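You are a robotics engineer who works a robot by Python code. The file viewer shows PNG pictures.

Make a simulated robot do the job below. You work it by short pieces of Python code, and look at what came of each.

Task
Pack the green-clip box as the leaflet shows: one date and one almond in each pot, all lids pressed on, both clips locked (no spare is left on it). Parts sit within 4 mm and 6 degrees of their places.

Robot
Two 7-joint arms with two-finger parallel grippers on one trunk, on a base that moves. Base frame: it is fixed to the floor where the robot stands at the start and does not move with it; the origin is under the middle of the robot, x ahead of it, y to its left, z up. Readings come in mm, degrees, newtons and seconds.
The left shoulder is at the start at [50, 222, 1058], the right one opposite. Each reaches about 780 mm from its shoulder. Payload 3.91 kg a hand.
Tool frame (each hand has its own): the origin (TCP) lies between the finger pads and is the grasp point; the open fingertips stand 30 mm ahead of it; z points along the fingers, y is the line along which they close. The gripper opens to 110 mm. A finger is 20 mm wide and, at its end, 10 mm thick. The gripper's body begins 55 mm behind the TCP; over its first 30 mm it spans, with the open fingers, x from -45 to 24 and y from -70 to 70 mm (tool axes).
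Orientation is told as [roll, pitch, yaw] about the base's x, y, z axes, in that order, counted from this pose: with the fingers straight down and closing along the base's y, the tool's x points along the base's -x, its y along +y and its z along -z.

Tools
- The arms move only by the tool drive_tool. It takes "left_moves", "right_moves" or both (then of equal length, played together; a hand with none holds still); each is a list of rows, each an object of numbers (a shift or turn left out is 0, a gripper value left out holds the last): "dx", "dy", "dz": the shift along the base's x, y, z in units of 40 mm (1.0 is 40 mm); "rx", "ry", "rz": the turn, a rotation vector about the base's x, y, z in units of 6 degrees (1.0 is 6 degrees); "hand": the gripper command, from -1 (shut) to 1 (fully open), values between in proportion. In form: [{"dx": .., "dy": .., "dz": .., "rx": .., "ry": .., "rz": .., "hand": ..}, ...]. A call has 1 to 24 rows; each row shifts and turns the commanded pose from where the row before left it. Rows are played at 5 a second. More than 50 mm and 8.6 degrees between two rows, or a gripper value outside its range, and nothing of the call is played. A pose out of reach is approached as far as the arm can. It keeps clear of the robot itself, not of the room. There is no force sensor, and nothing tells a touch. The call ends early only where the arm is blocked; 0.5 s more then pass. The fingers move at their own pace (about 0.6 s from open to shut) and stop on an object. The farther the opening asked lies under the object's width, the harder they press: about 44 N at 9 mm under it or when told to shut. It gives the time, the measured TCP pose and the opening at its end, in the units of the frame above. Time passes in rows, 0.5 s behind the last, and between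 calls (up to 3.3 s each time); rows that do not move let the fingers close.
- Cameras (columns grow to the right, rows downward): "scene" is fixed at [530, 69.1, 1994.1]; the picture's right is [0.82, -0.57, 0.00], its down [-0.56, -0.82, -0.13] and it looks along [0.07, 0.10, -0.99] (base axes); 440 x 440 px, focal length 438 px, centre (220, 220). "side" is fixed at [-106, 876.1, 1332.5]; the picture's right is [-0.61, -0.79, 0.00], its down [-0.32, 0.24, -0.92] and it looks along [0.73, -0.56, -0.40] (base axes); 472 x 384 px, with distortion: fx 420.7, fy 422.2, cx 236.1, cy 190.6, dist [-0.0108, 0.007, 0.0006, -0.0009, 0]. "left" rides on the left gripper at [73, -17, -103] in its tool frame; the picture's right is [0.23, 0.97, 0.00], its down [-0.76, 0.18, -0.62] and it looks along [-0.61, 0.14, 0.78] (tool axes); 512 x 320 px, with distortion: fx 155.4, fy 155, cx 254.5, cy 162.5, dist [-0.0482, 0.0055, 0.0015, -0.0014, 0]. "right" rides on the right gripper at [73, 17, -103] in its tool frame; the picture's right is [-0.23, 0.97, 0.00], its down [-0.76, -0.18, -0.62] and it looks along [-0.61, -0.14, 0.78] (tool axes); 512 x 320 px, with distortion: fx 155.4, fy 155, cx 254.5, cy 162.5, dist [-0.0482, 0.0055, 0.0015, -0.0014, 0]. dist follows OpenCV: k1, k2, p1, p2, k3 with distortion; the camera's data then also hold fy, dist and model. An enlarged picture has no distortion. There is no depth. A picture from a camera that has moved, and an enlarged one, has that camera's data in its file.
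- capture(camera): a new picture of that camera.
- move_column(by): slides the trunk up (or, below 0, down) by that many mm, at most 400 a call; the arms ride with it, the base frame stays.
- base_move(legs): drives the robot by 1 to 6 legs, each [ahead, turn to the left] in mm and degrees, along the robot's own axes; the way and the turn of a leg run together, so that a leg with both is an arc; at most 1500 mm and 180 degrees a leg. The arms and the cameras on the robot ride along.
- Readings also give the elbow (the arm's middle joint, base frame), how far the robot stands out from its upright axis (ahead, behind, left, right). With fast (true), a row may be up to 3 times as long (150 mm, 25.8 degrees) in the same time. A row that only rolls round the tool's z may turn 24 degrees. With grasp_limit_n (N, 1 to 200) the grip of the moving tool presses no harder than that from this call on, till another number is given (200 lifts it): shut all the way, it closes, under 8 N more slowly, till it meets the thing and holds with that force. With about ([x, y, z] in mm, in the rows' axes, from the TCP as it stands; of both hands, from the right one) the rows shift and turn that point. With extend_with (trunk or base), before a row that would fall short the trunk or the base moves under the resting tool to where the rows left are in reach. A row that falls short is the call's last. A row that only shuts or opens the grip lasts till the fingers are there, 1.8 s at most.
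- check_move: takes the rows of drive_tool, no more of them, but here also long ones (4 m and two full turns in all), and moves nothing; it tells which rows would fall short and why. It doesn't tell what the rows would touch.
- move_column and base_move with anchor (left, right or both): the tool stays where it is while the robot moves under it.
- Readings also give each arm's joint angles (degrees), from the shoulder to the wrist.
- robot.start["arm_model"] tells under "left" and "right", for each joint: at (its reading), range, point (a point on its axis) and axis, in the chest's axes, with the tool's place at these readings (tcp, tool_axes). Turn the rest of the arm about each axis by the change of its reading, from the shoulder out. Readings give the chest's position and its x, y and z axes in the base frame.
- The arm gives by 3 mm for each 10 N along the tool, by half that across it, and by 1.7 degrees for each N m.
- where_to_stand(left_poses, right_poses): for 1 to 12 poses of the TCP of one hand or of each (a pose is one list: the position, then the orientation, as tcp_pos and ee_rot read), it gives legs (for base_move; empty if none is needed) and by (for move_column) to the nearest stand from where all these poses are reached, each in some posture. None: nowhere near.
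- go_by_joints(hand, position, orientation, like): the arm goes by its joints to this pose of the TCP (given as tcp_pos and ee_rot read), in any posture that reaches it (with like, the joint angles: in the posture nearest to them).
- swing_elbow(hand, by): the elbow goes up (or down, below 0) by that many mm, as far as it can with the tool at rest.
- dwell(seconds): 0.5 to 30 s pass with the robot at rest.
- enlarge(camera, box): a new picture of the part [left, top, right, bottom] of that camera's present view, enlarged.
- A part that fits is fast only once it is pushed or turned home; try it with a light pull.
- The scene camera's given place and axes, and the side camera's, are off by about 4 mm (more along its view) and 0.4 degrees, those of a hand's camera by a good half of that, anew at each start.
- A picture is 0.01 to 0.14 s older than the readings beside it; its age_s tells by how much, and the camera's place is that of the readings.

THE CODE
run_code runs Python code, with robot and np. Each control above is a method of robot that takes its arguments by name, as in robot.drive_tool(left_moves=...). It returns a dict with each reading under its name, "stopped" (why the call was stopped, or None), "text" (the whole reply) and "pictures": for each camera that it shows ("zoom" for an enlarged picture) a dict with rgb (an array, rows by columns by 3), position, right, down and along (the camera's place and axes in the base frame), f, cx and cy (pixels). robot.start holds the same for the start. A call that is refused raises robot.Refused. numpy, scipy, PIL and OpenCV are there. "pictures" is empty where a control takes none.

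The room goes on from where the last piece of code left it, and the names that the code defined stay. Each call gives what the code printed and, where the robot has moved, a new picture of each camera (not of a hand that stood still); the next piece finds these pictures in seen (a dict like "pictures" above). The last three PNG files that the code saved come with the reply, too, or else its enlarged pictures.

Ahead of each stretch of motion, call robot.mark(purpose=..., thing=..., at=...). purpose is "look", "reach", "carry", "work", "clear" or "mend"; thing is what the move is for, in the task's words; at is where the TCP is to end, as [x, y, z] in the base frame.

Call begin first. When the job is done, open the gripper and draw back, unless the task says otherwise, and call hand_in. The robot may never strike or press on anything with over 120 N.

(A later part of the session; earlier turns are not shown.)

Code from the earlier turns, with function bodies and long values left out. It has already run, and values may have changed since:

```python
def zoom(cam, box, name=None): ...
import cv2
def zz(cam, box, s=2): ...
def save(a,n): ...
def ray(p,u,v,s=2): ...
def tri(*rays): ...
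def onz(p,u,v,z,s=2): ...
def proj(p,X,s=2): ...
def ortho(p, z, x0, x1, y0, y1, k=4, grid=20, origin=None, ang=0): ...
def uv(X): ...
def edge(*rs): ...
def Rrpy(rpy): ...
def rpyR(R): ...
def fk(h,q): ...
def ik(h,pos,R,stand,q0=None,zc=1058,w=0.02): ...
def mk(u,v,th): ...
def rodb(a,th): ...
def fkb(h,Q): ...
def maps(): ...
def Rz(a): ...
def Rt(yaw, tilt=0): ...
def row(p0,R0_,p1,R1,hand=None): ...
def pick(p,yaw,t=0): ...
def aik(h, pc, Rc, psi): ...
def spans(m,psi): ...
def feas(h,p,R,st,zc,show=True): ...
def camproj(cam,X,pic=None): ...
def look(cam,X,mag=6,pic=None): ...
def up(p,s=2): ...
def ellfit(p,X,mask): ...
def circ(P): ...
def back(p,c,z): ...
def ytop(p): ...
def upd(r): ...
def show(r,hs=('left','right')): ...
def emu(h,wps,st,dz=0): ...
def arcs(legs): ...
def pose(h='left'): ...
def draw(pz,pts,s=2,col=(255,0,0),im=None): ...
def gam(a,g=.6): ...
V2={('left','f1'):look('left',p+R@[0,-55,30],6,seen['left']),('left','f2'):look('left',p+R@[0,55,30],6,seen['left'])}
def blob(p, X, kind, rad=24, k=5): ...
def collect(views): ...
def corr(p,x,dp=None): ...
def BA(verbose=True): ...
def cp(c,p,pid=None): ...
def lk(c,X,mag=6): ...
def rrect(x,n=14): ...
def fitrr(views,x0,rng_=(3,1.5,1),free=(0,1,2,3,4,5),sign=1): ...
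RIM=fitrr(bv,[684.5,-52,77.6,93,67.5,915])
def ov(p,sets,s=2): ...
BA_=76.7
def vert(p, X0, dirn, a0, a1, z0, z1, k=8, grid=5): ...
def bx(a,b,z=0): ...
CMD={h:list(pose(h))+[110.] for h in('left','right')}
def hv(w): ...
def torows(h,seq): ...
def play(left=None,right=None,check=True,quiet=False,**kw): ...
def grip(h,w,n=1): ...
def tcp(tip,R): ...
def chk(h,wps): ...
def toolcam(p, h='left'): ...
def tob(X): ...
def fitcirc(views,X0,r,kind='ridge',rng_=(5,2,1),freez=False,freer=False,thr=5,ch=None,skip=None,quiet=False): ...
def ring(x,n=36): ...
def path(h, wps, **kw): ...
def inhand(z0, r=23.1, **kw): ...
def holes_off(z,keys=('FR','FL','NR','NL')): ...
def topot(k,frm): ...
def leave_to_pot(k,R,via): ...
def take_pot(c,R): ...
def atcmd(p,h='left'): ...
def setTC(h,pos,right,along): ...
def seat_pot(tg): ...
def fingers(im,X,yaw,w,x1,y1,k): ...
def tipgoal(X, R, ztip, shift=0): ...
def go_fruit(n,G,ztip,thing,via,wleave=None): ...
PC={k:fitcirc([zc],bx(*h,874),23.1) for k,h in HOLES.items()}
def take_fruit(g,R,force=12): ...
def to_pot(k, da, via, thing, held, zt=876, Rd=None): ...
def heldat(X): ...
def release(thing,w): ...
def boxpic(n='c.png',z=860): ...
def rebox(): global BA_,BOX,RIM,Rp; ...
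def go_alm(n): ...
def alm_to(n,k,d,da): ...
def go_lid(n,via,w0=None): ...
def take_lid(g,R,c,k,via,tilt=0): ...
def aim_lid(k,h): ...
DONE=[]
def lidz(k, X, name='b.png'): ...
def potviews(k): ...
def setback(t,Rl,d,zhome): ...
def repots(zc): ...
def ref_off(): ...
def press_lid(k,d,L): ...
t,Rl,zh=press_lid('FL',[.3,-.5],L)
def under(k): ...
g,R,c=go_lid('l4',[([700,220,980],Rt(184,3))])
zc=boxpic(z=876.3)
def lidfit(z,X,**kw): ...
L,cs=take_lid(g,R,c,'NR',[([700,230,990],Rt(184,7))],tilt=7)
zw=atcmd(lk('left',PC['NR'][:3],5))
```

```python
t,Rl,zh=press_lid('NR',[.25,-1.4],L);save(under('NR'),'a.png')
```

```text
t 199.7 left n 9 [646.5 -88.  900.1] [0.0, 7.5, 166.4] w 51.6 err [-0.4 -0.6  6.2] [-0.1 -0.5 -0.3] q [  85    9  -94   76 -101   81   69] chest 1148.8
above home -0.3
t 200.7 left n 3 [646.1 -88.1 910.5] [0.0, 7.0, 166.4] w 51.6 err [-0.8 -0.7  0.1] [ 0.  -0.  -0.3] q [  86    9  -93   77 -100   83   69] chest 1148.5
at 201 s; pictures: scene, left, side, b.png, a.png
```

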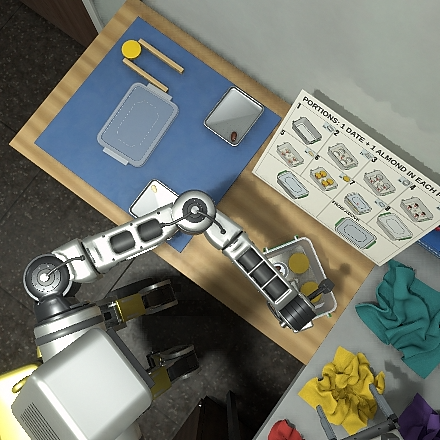

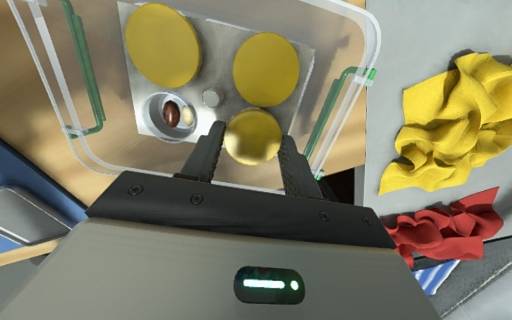

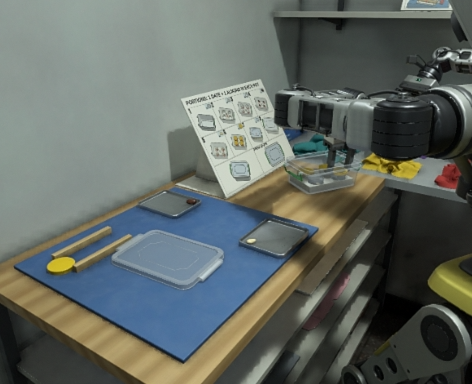

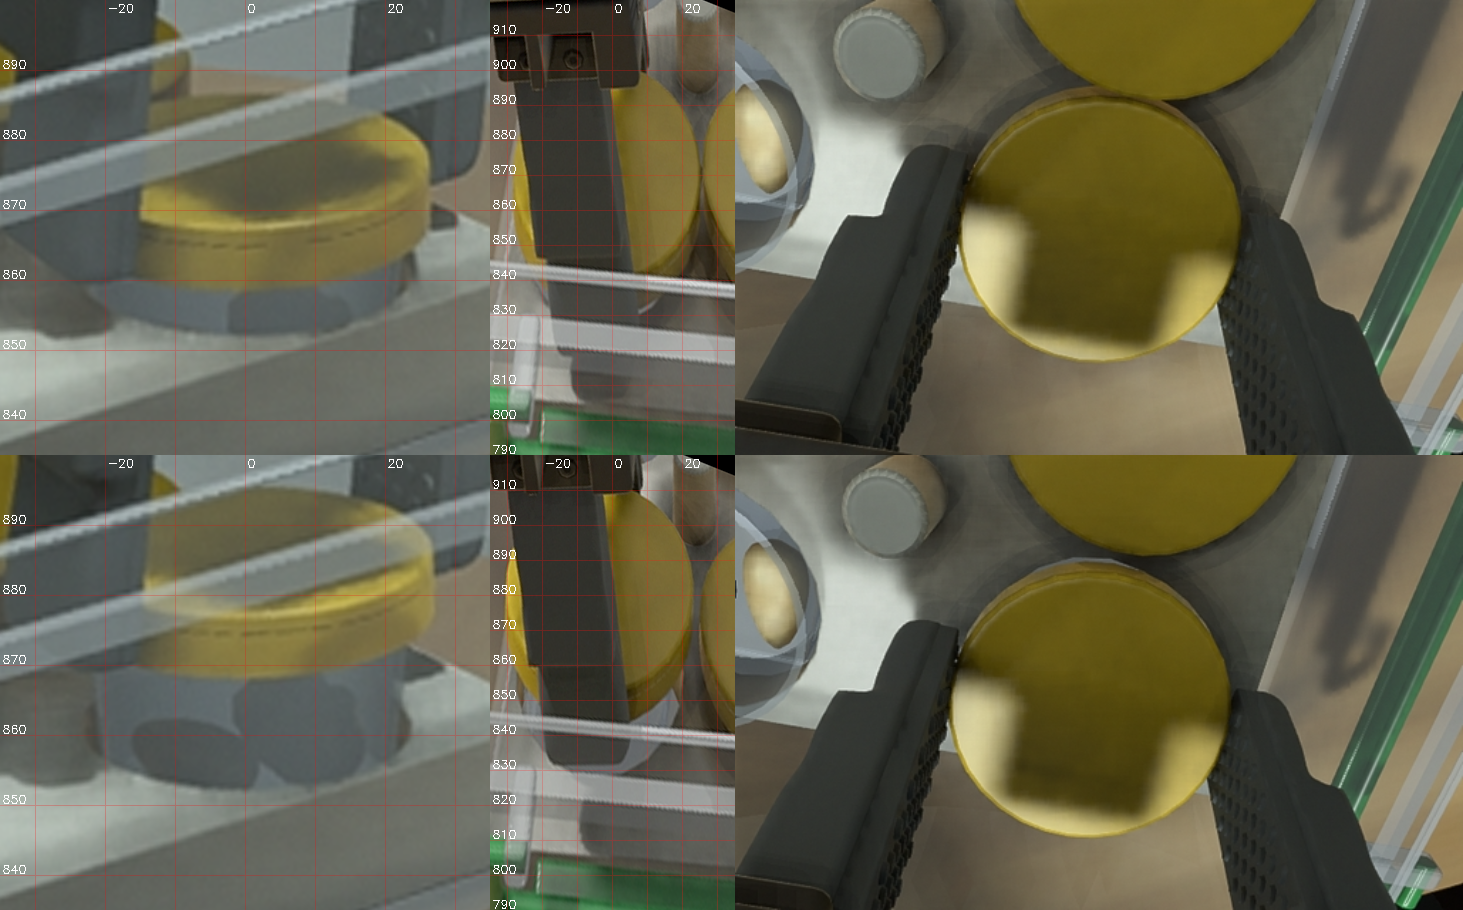

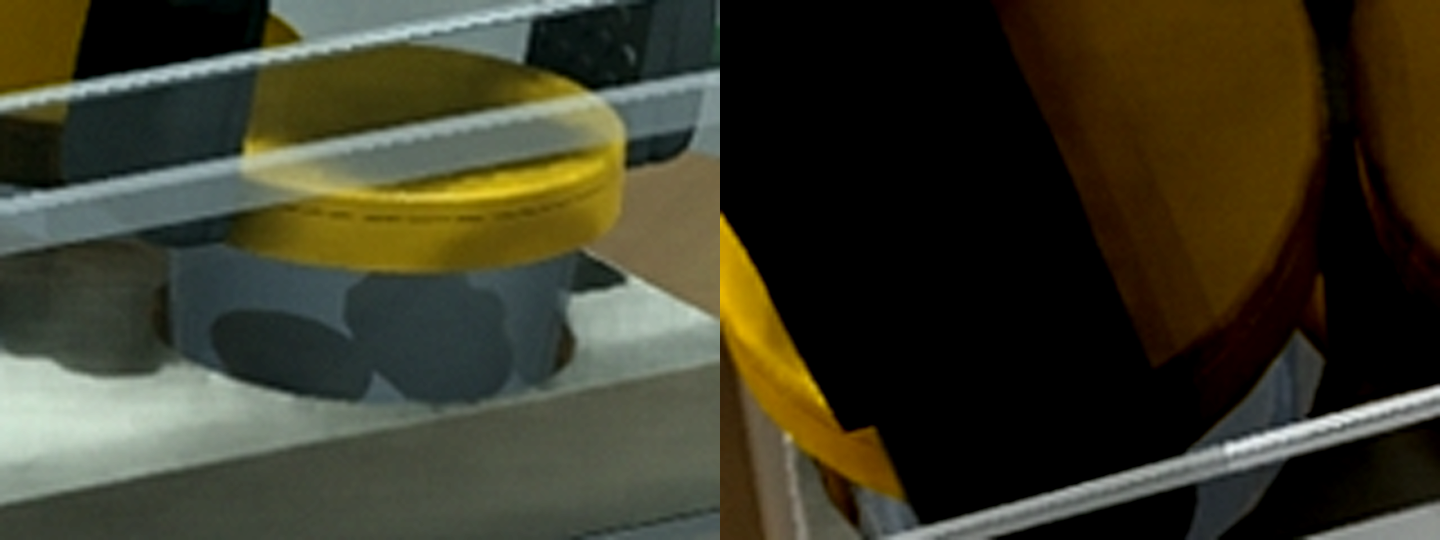

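```python
setback(t,Rl,(0,1.0),zh);DONE.append('NR')
g,R,c=go_lid('l3',[([665,200,980],Rt(180,11)),([650,500,965],Rt(200,16))]);zc=boxpic(z=876.3);repots(zc)
```

```text
t 201.6 left n 3 [645.3 -86.4 901.5] [0.1, 7.2, 166.3] w 51.6 err [-0.6  0.7  1.8] [-0.1 -0.2 -0.4] q [  85    9  -94   77 -101   82   69] chest 1148.6
t 207.2 left n 23 [683.6 716.  908.6] [-0.1, 18.0, -148.5] w 65.8 err [-0.1  2.  -0.3] [ 0.1  0.1 -0.5] q [ 79  80 -94  33 -78  63  -2] chest 1148.0
circ [689.9 715.9 857.2  26.6] n 72 good 72
lid off [ 1.  -1.3  0. ]
{'FR': array([-38.4, -27.8]), 'FL': array([ 40.4, -27.5]), 'NR': array([-39.6,  28. ]), 'NL': array([40.1, 27.1])}
at 207 s; pictures: scene, left, side, a.png, c.png
```

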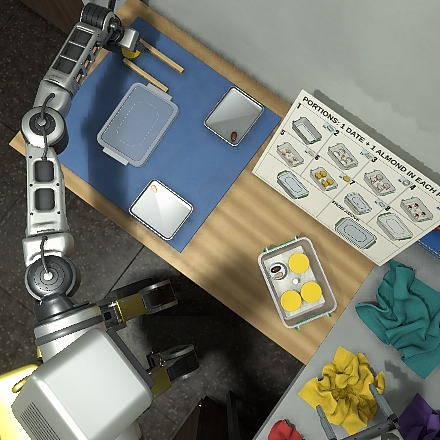

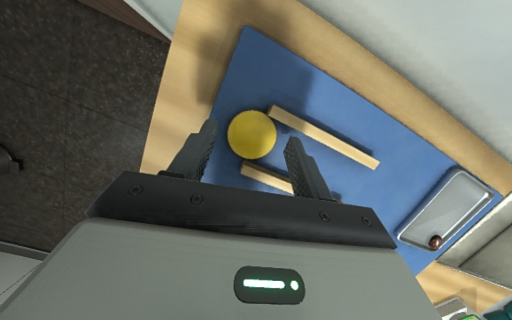

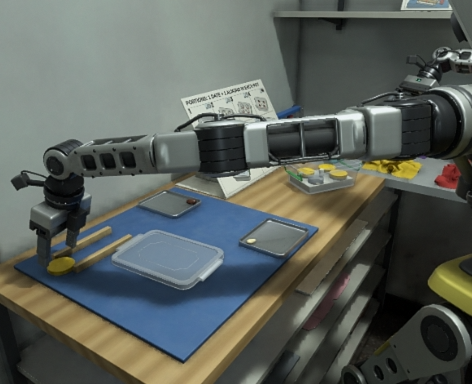

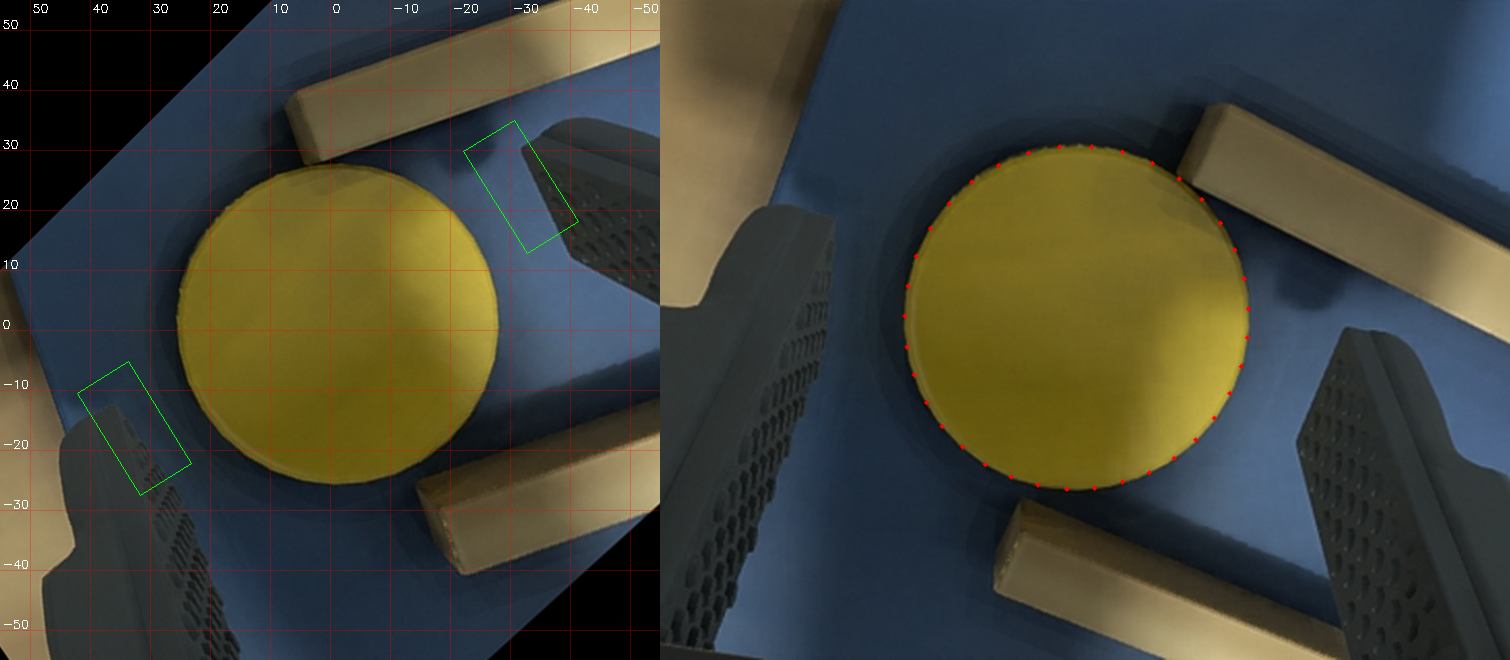

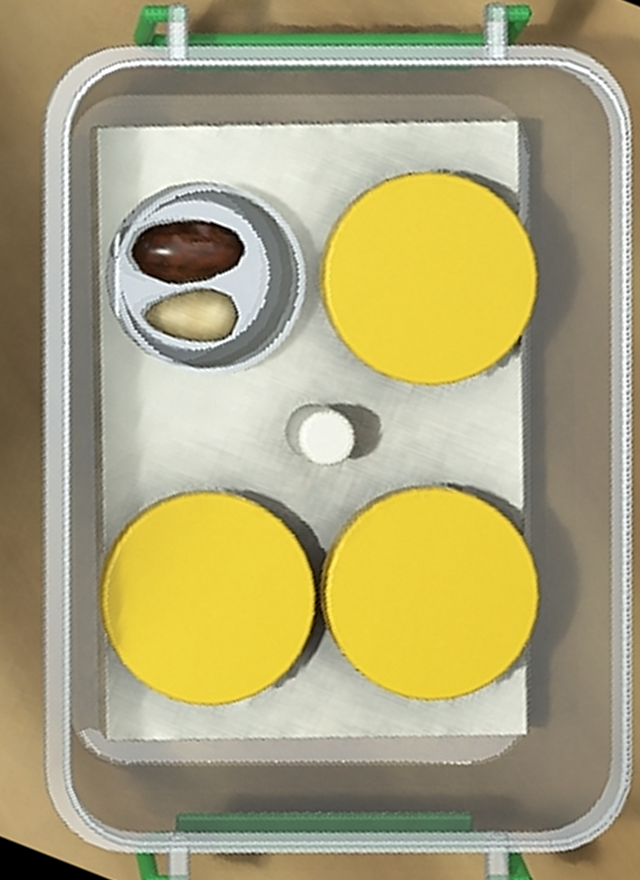

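```python
L,cs=take_lid(g,R,c,'NL',[([650,500,975],Rt(198,18)),([660,200,990],Rt(178,18))],tilt=18)
o=ref_off()
zw=atcmd(lk('left',PC['NL'][:3],5));save(ortho(zw,874,-35,45,-35,35,k=10,grid=5,origin=PC['NL'][:2]),'c.png');print(PC['NL'],L)
```

```text
t 208.2 left n 3 [686.1 713.2 882.1] [-0.1, 18.0, -148.5] w 65.8 err [1.4 0.5 0.2] [ 0.1  0.1 -0.5] q [ 73  78 -94  31 -73  59  -4] chest 1148.0
t 209.3 left n 1 [686.2 713.1 882.1] [-0.2, 18.0, -148.3] w 52.2 err [1.5 0.4 0.2] [ 0.2  0.1 -0.2] q [ 73  78 -94  31 -73  59  -3] chest 1148.0
t 213.9 left n 21 [660.7  -6.2 957.3] [-0.1, 18.0, 166.2] w 52.2 err [-0.8  1.6  0.5] [ 0.1 -0.  -0.5] q [  91   27  -93   99 -107   82   74] chest 1147.0
circ [666.2  -9.1 932.   26.6] n 70 good 61
circ [666.5  -8.9 932.8  26.6] n 70 good 64
circ [667.8 -11.8 874.   23.1] n 16 good 12
   NL [ 1.1 -2.7]
lid-tcp [  4.7  -1.3 -24.8] pot-lid [ 1.7 -2.8]
circ [ 703.9 -101.3  876.3   26.6] n 72 good 72
circ [ 703.9 -101.3  876.2   26.6] n 72 good 72
FR [ 1.8 -3.1]
circ [721.2 -24.1 876.3  26.6] n 72 good 72
circ [721.2 -24.1 876.1  26.6] n 72 good 72
FL [ 1.3 -2.7]
circ [649.  -90.1 876.3  26.6] n 51 good 51
circ [649.  -90.1 876.3  26.6] n 51 good 51
NR [ 1.5 -3.6]
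[666.71365797  -9.1593814  874.          23.1       ] [666.16677989  -9.07319773 932.          26.65      ]
at 214 s; pictures: scene, left, side, a.png, b.png, c.png
```

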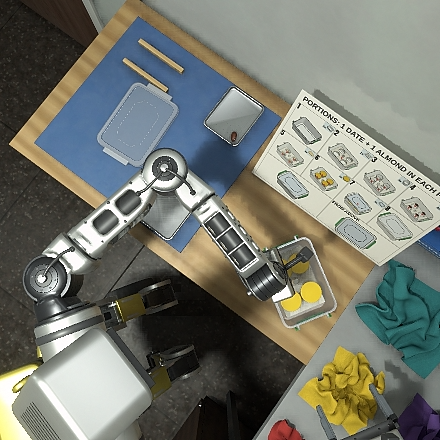

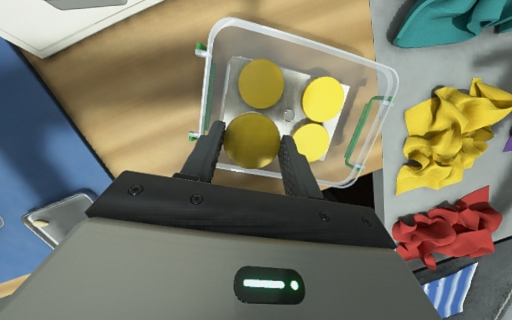

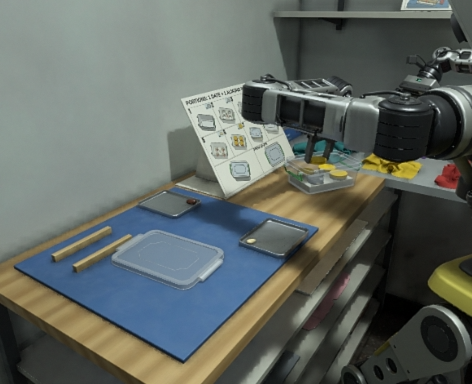

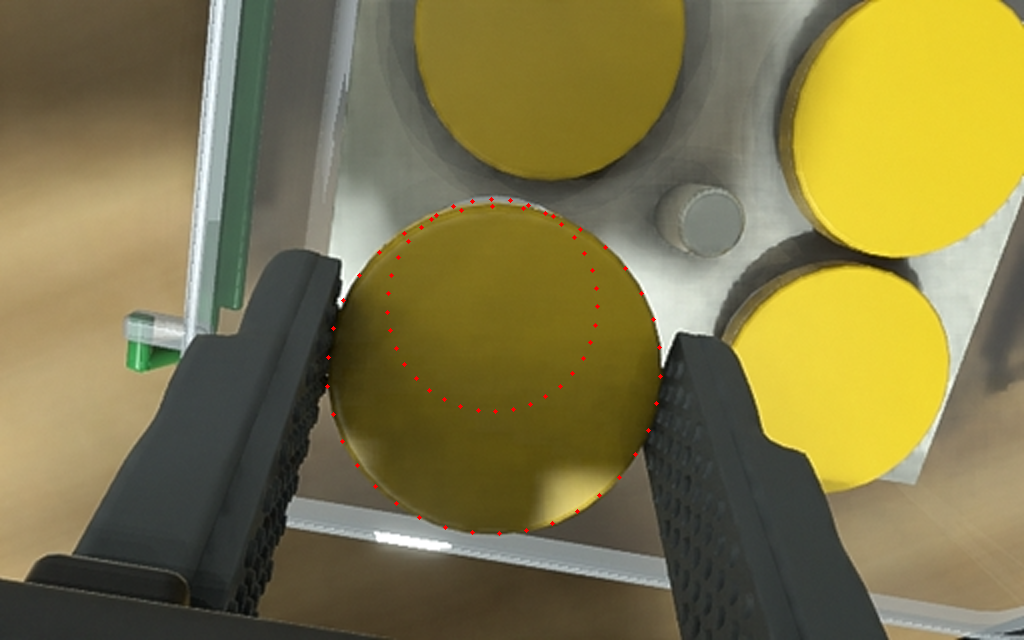

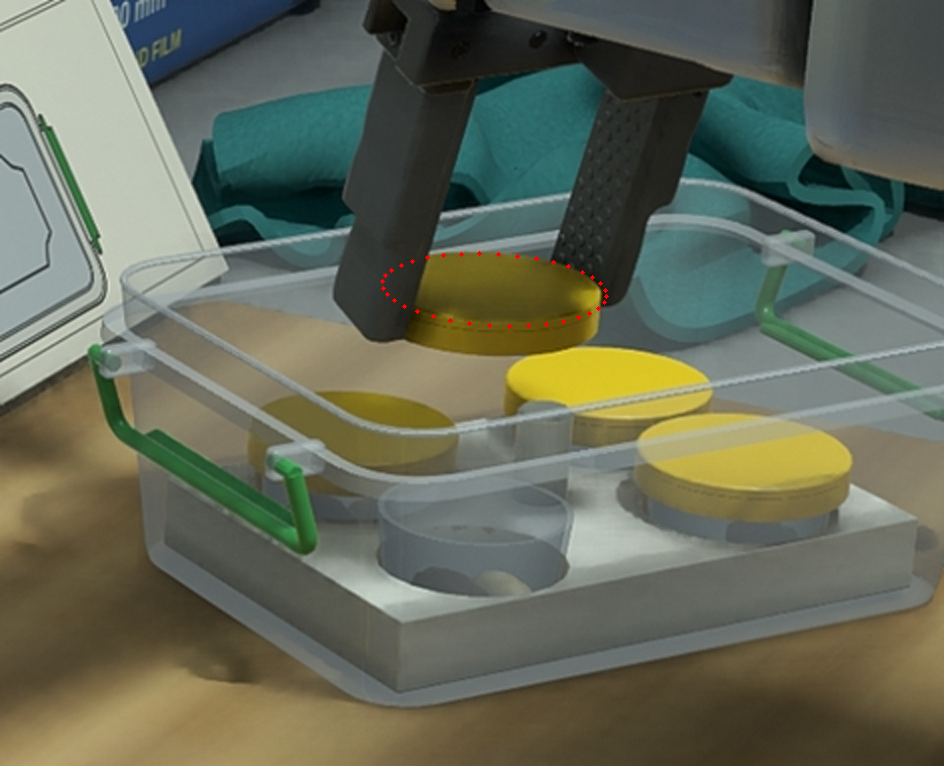

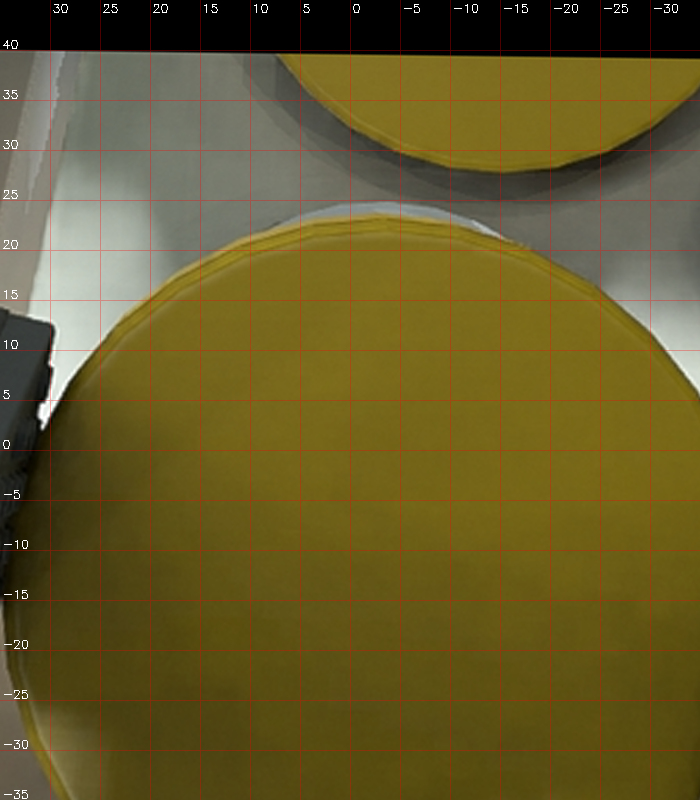

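```python
t,Rl,zh=press_lid('NL',[1.4,-3.1],L);save(under('NL'),'a.png')
```

```text
t 215.9 left n 9 [662.4 -10.  899.6] [-0.2, 18.5, 166.3] w 52.2 err [-0.5  0.9  5. ] [ 0.1 -0.5 -0.3] q [  86   26  -98   97 -113   76   76] chest 1148.8
above home -1.5
t 217.3 left n 3 [662.7 -10.2 911.6] [-0.2, 18.1, 166.2] w 52.2 err [-0.2  0.7  0.5] [ 0.2 -0.1 -0.4] q [  87   26  -97   97 -112   77   75] chest 1149.1
at 217 s; pictures: scene, left, side, b.png, a.png
```

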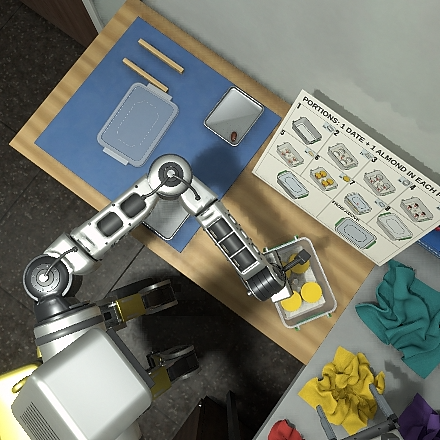

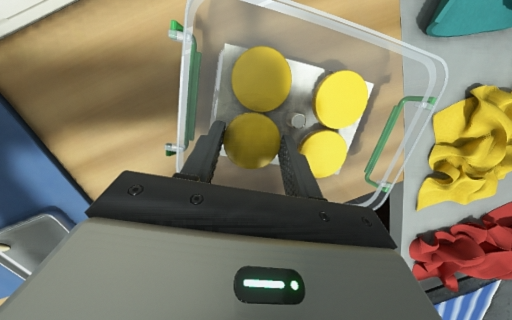

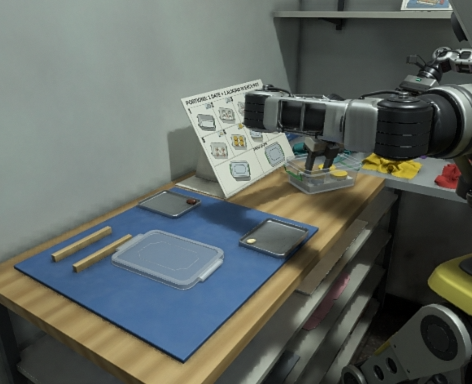

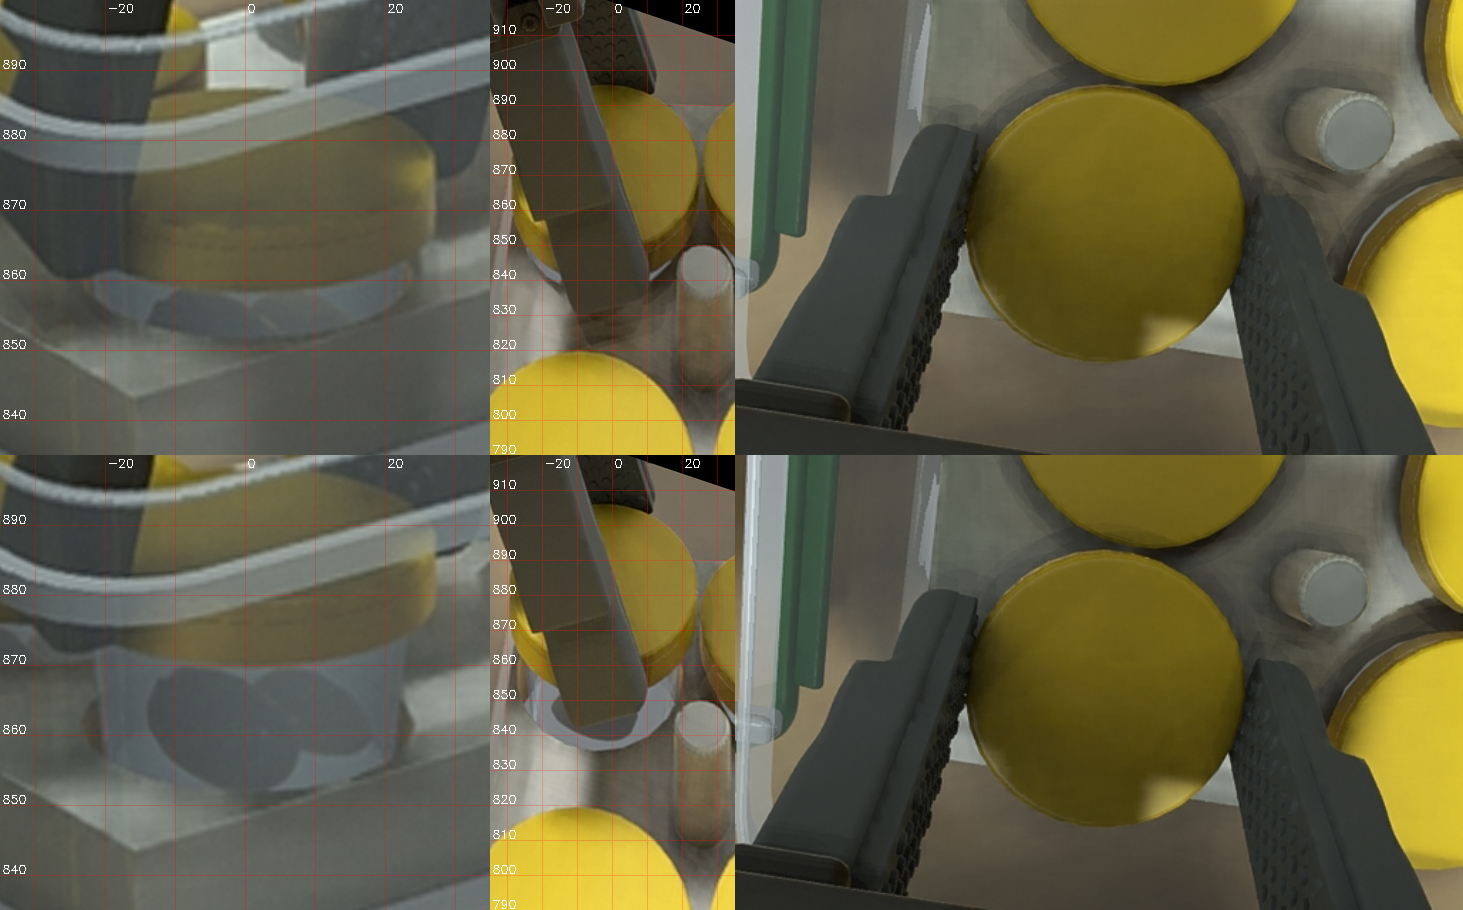

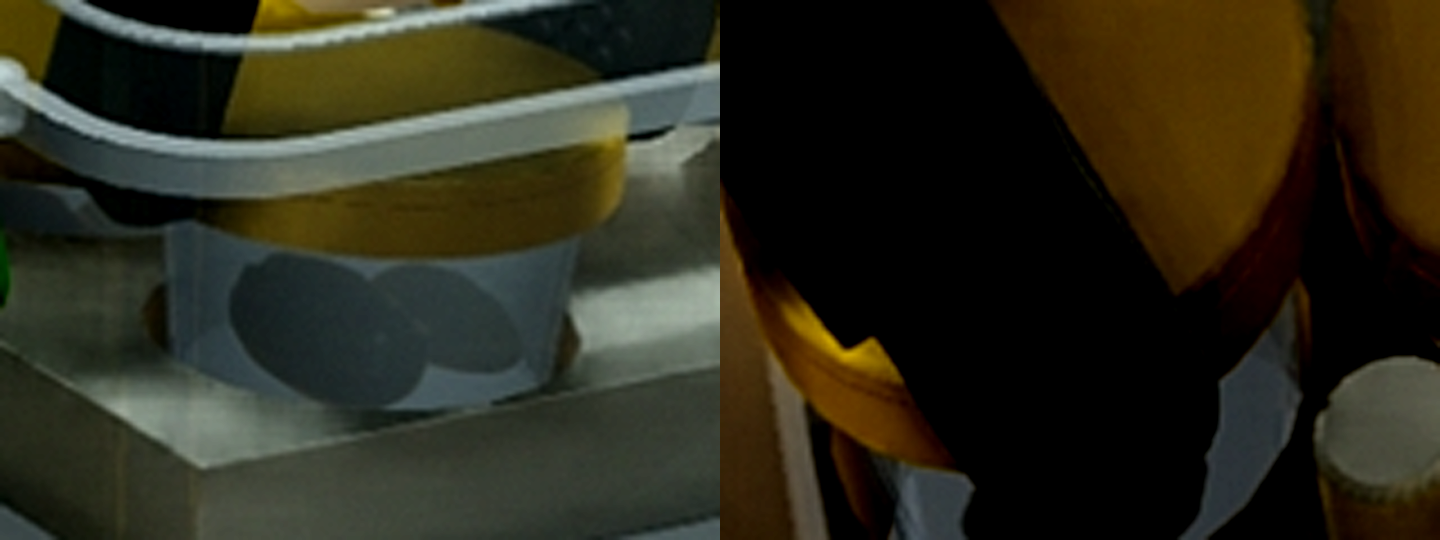

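```python
lv=[lk('scene',[586,528,858],4.4),lk('side',[586,528,858],3.8),cp('left',V2['left','lid'],2)]
LAB=fitrr(lv,[586,528,22.5,63.5,38,856.5])
def lx(a,b,z=0,F=None): F=LAB if F is None else F; return np.r_[F[:2]+Rz(F[2])[:2,:2]@[a,b],z]
ims=[ortho(p,860.5,-25,25,45,90,k=10,grid=5,origin=LAB[:2],ang=LAB[2]) for p in lv]
ims2=[ortho(p,860.5,-120,-70,15,60,k=10,grid=5,origin=LAB[:2],ang=LAB[2]) for p in lv]
save(np.vstack([np.hstack(ims),np.hstack(ims2)]),'a.png')
zs=lk('side',lx(0,73,855),6);save(np.vstack([vert(zs,lx(0,73.3),LAB[2]+180,-40,40,840,875,k=12),vert(lk('side',lx(-100,40,855),6),lx(0,37.5),LAB[2]+180,70,150,840,875,k=12)]),'b.png')
```

```text
fit [585.85 528.33  22.79  63.98  37.97 857.02] n [56, 40, 36] med 0.09
at 217 s; pictures: a.png, b.png
```

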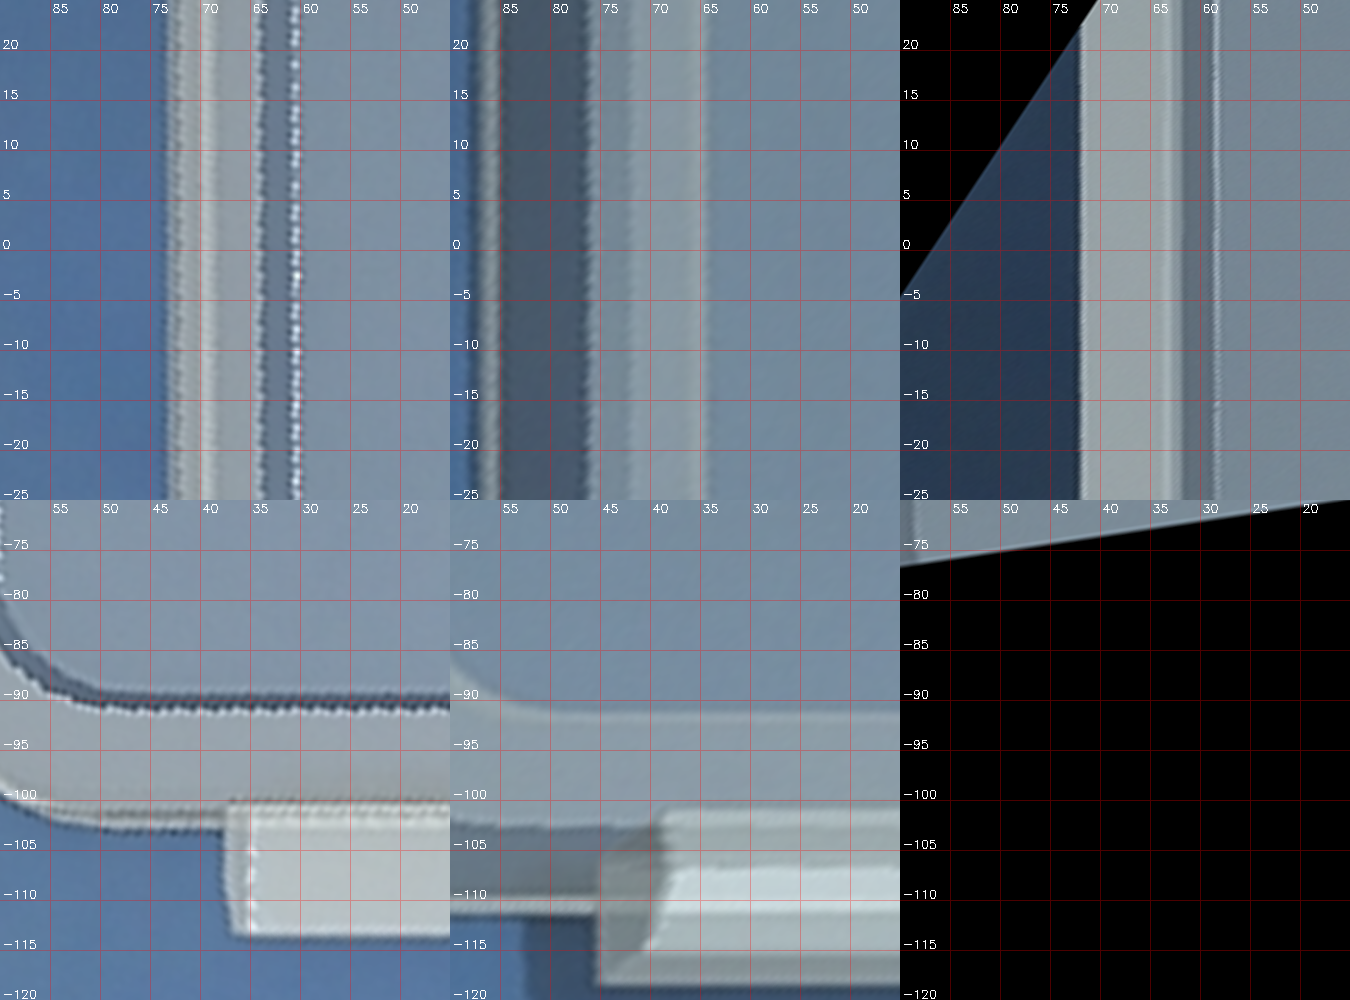

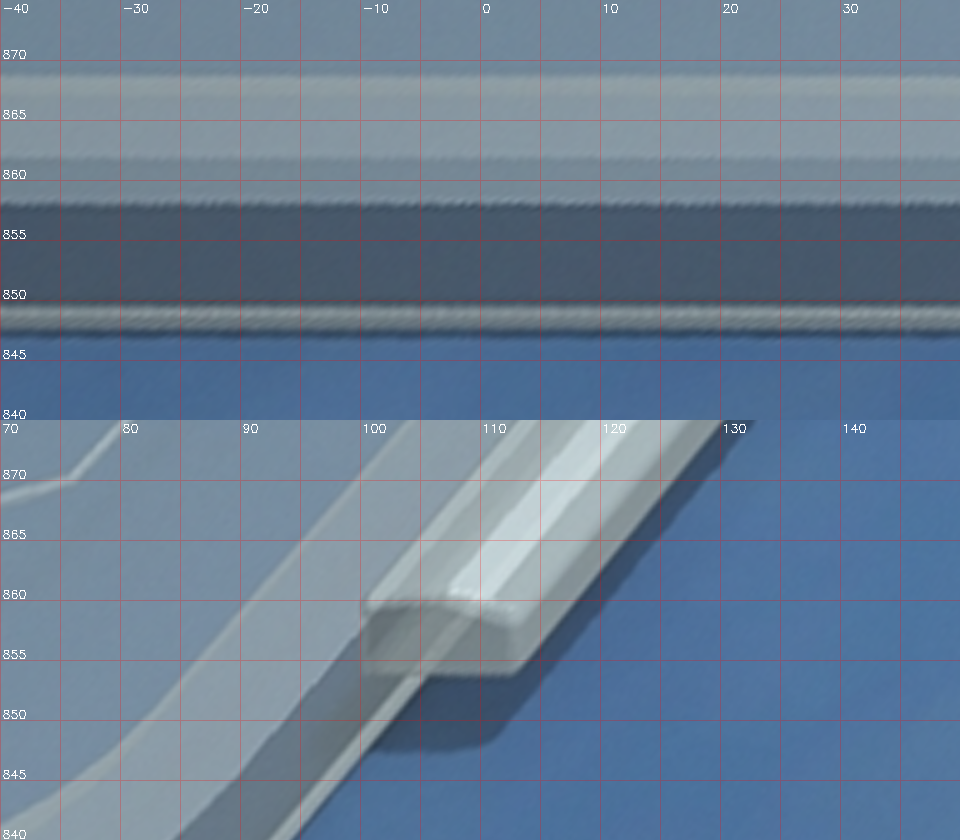

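```python
setback(t,Rl,(0,.6),zh-1);DONE.append('NL')
Rtab=Rt(LAB[2]+180);g=lx(-113.2,0,882.5);p=CMD['left'][0]
robot.mark(purpose='reach',thing='box lid',at=[float(x) for x in g])
play(path('left',[([p[0],p[1],985],Rl),([630,190,980],Rt(180,8),88),([550,410,965],Rt(195,2),88),(g+[0,0,65],Rtab,88),(g+[0,0,28],Rtab,88)],blend=45),grasp_limit_n=200)
zc=boxpic(z=876.3);repots(zc)
z=atcmd(lk('left',lx(-100,0,860),3));z2=atcmd(lk('left',lx(-30,0,857),2));F=fitrr([z2],LAB,free=(0,1,2))
im=ortho(z,859,-135,-65,-65,65,k=10,grid=5,origin=LAB[:2],ang=LAB[2]);fingers(im,np.array([-113.2,0]),0,88,-65,65,10);save(im,'a.png')
save(ov(z2,[rrect(F)[0]]),'b.png')
```

```text
t 218.0 left n 3 [662.1 -10.  899.8] [-0.2, 18.2, 166.3] w 52.2 err [-0.2  0.7  0.4] [ 0.1 -0.2 -0.3] q [  86   26  -97   97 -113   76   76] chest 1149.2
t 222.6 left n 17 [480.5 485.5 909.3] [-0.1, -0.2, -157.2] w 87.9 err [-1.   1.  -1.2] [0.  0.2 0. ] q [  92  122 -101  121  -96   83   37] chest 1149.5
{'FR': array([-36.2, -27.3]), 'FL': array([ 42.9, -27.1]), 'NR': array([-37. ,  28.6]), 'NL': array([43.4, 28.1])}
fit [586.68 527.22  22.64  63.98  37.97 857.02] n [25] med 0.01
at 223 s; pictures: scene, left, side, c.png, a.png, b.png
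```

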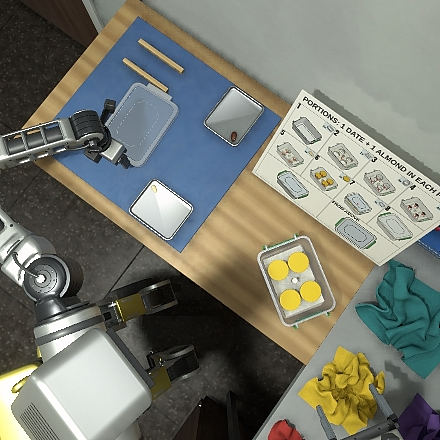

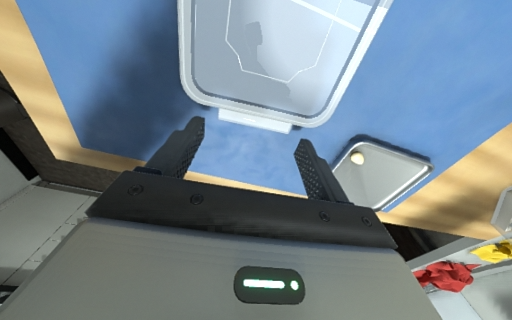

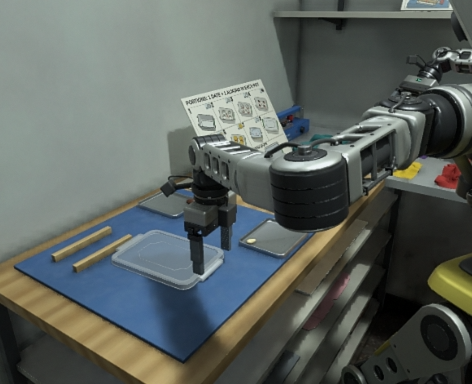

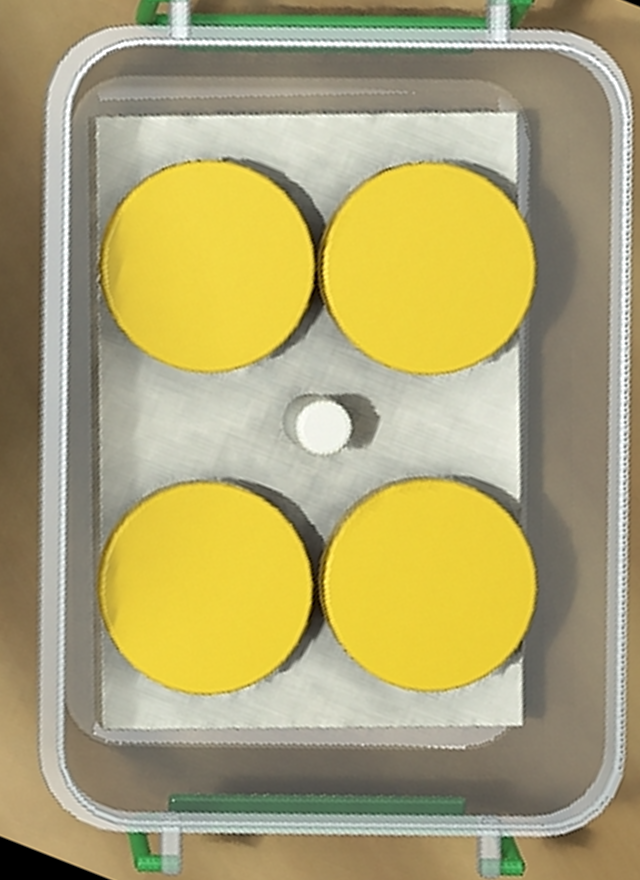

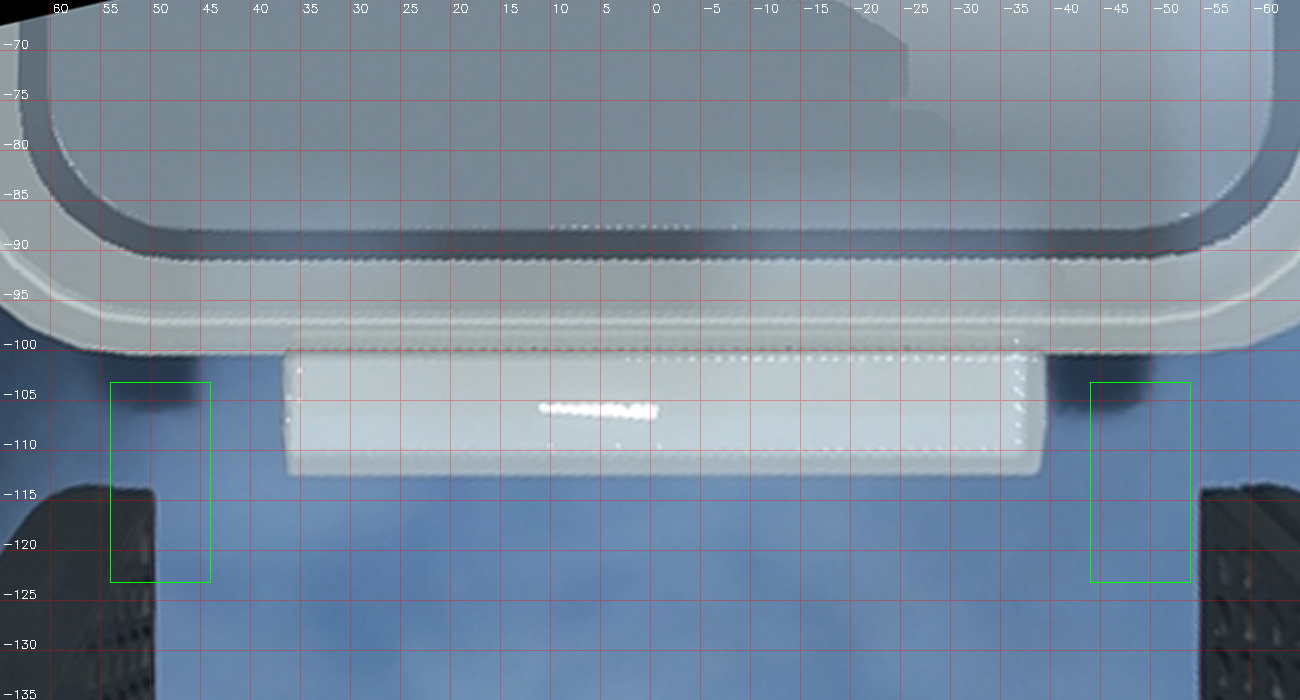

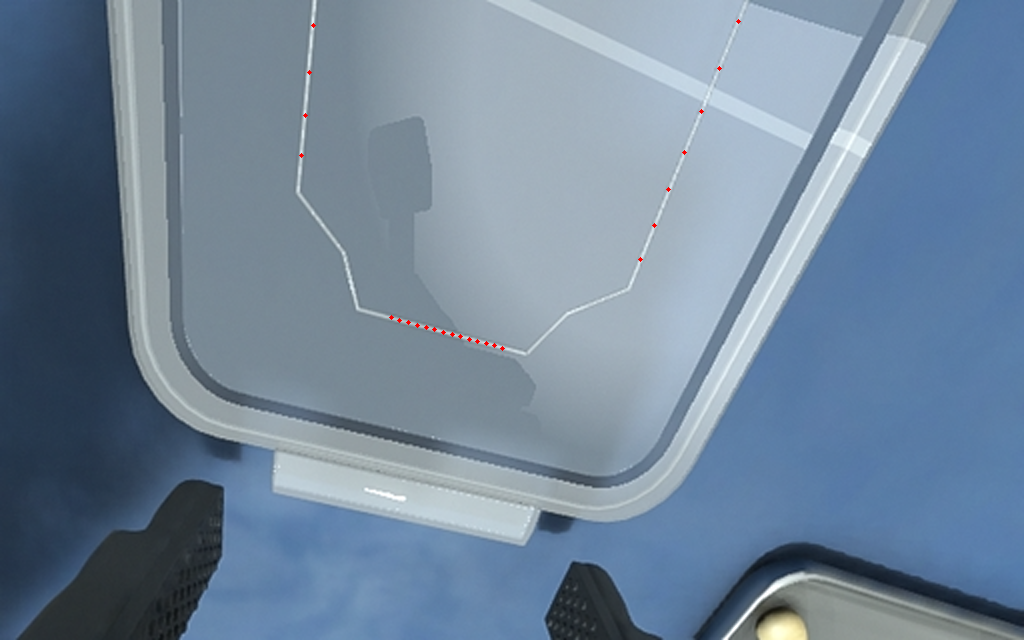

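```python
zc=lk('scene',bx(0,0,870),4.4);zs=lk('side',bx(0,0,880),4.4)
R0_=RIM.copy();R0_[:2]+=Rz(BA_)[:2,:2]@[4.7,0.7];R0_[2]-=.6;R0_[3]=94
RIM=fitrr([zc,zs],R0_,free=(0,1,2,3,4));fitrr([zc],RIM,free=(0,1,2))
BOX=RIM[:2].copy();BA_=RIM[2]
print({k:tob(v[:3])[:2] for k,v in PC.items()})
save(np.hstack([ortho(zc,zz_,-120,120,-85,85,k=4,grid=10,origin=BOX,ang=BA_) for zz_ in(915,861)]),'a.png')
zr=atcmd(lk('right',bx(-100,0,895),5),'right');save(up(zr),'b.png');save(up(zs),'c.png')
```

```text
fit [684.27 -50.4   76.06  94.56  67.39 914.92] n [55, 4] med 0.01
fit [684.27 -50.4   76.06  94.56  67.39 914.92] n [55] med 0.01
{'FR': array([-39.9, -28.3]), 'FL': array([ 39.3, -27.2]), 'NR': array([-41.3,  27.6]), 'NL': array([39.2, 28. ])}
at 223 s; pictures: a.png, b.png, c.png
```

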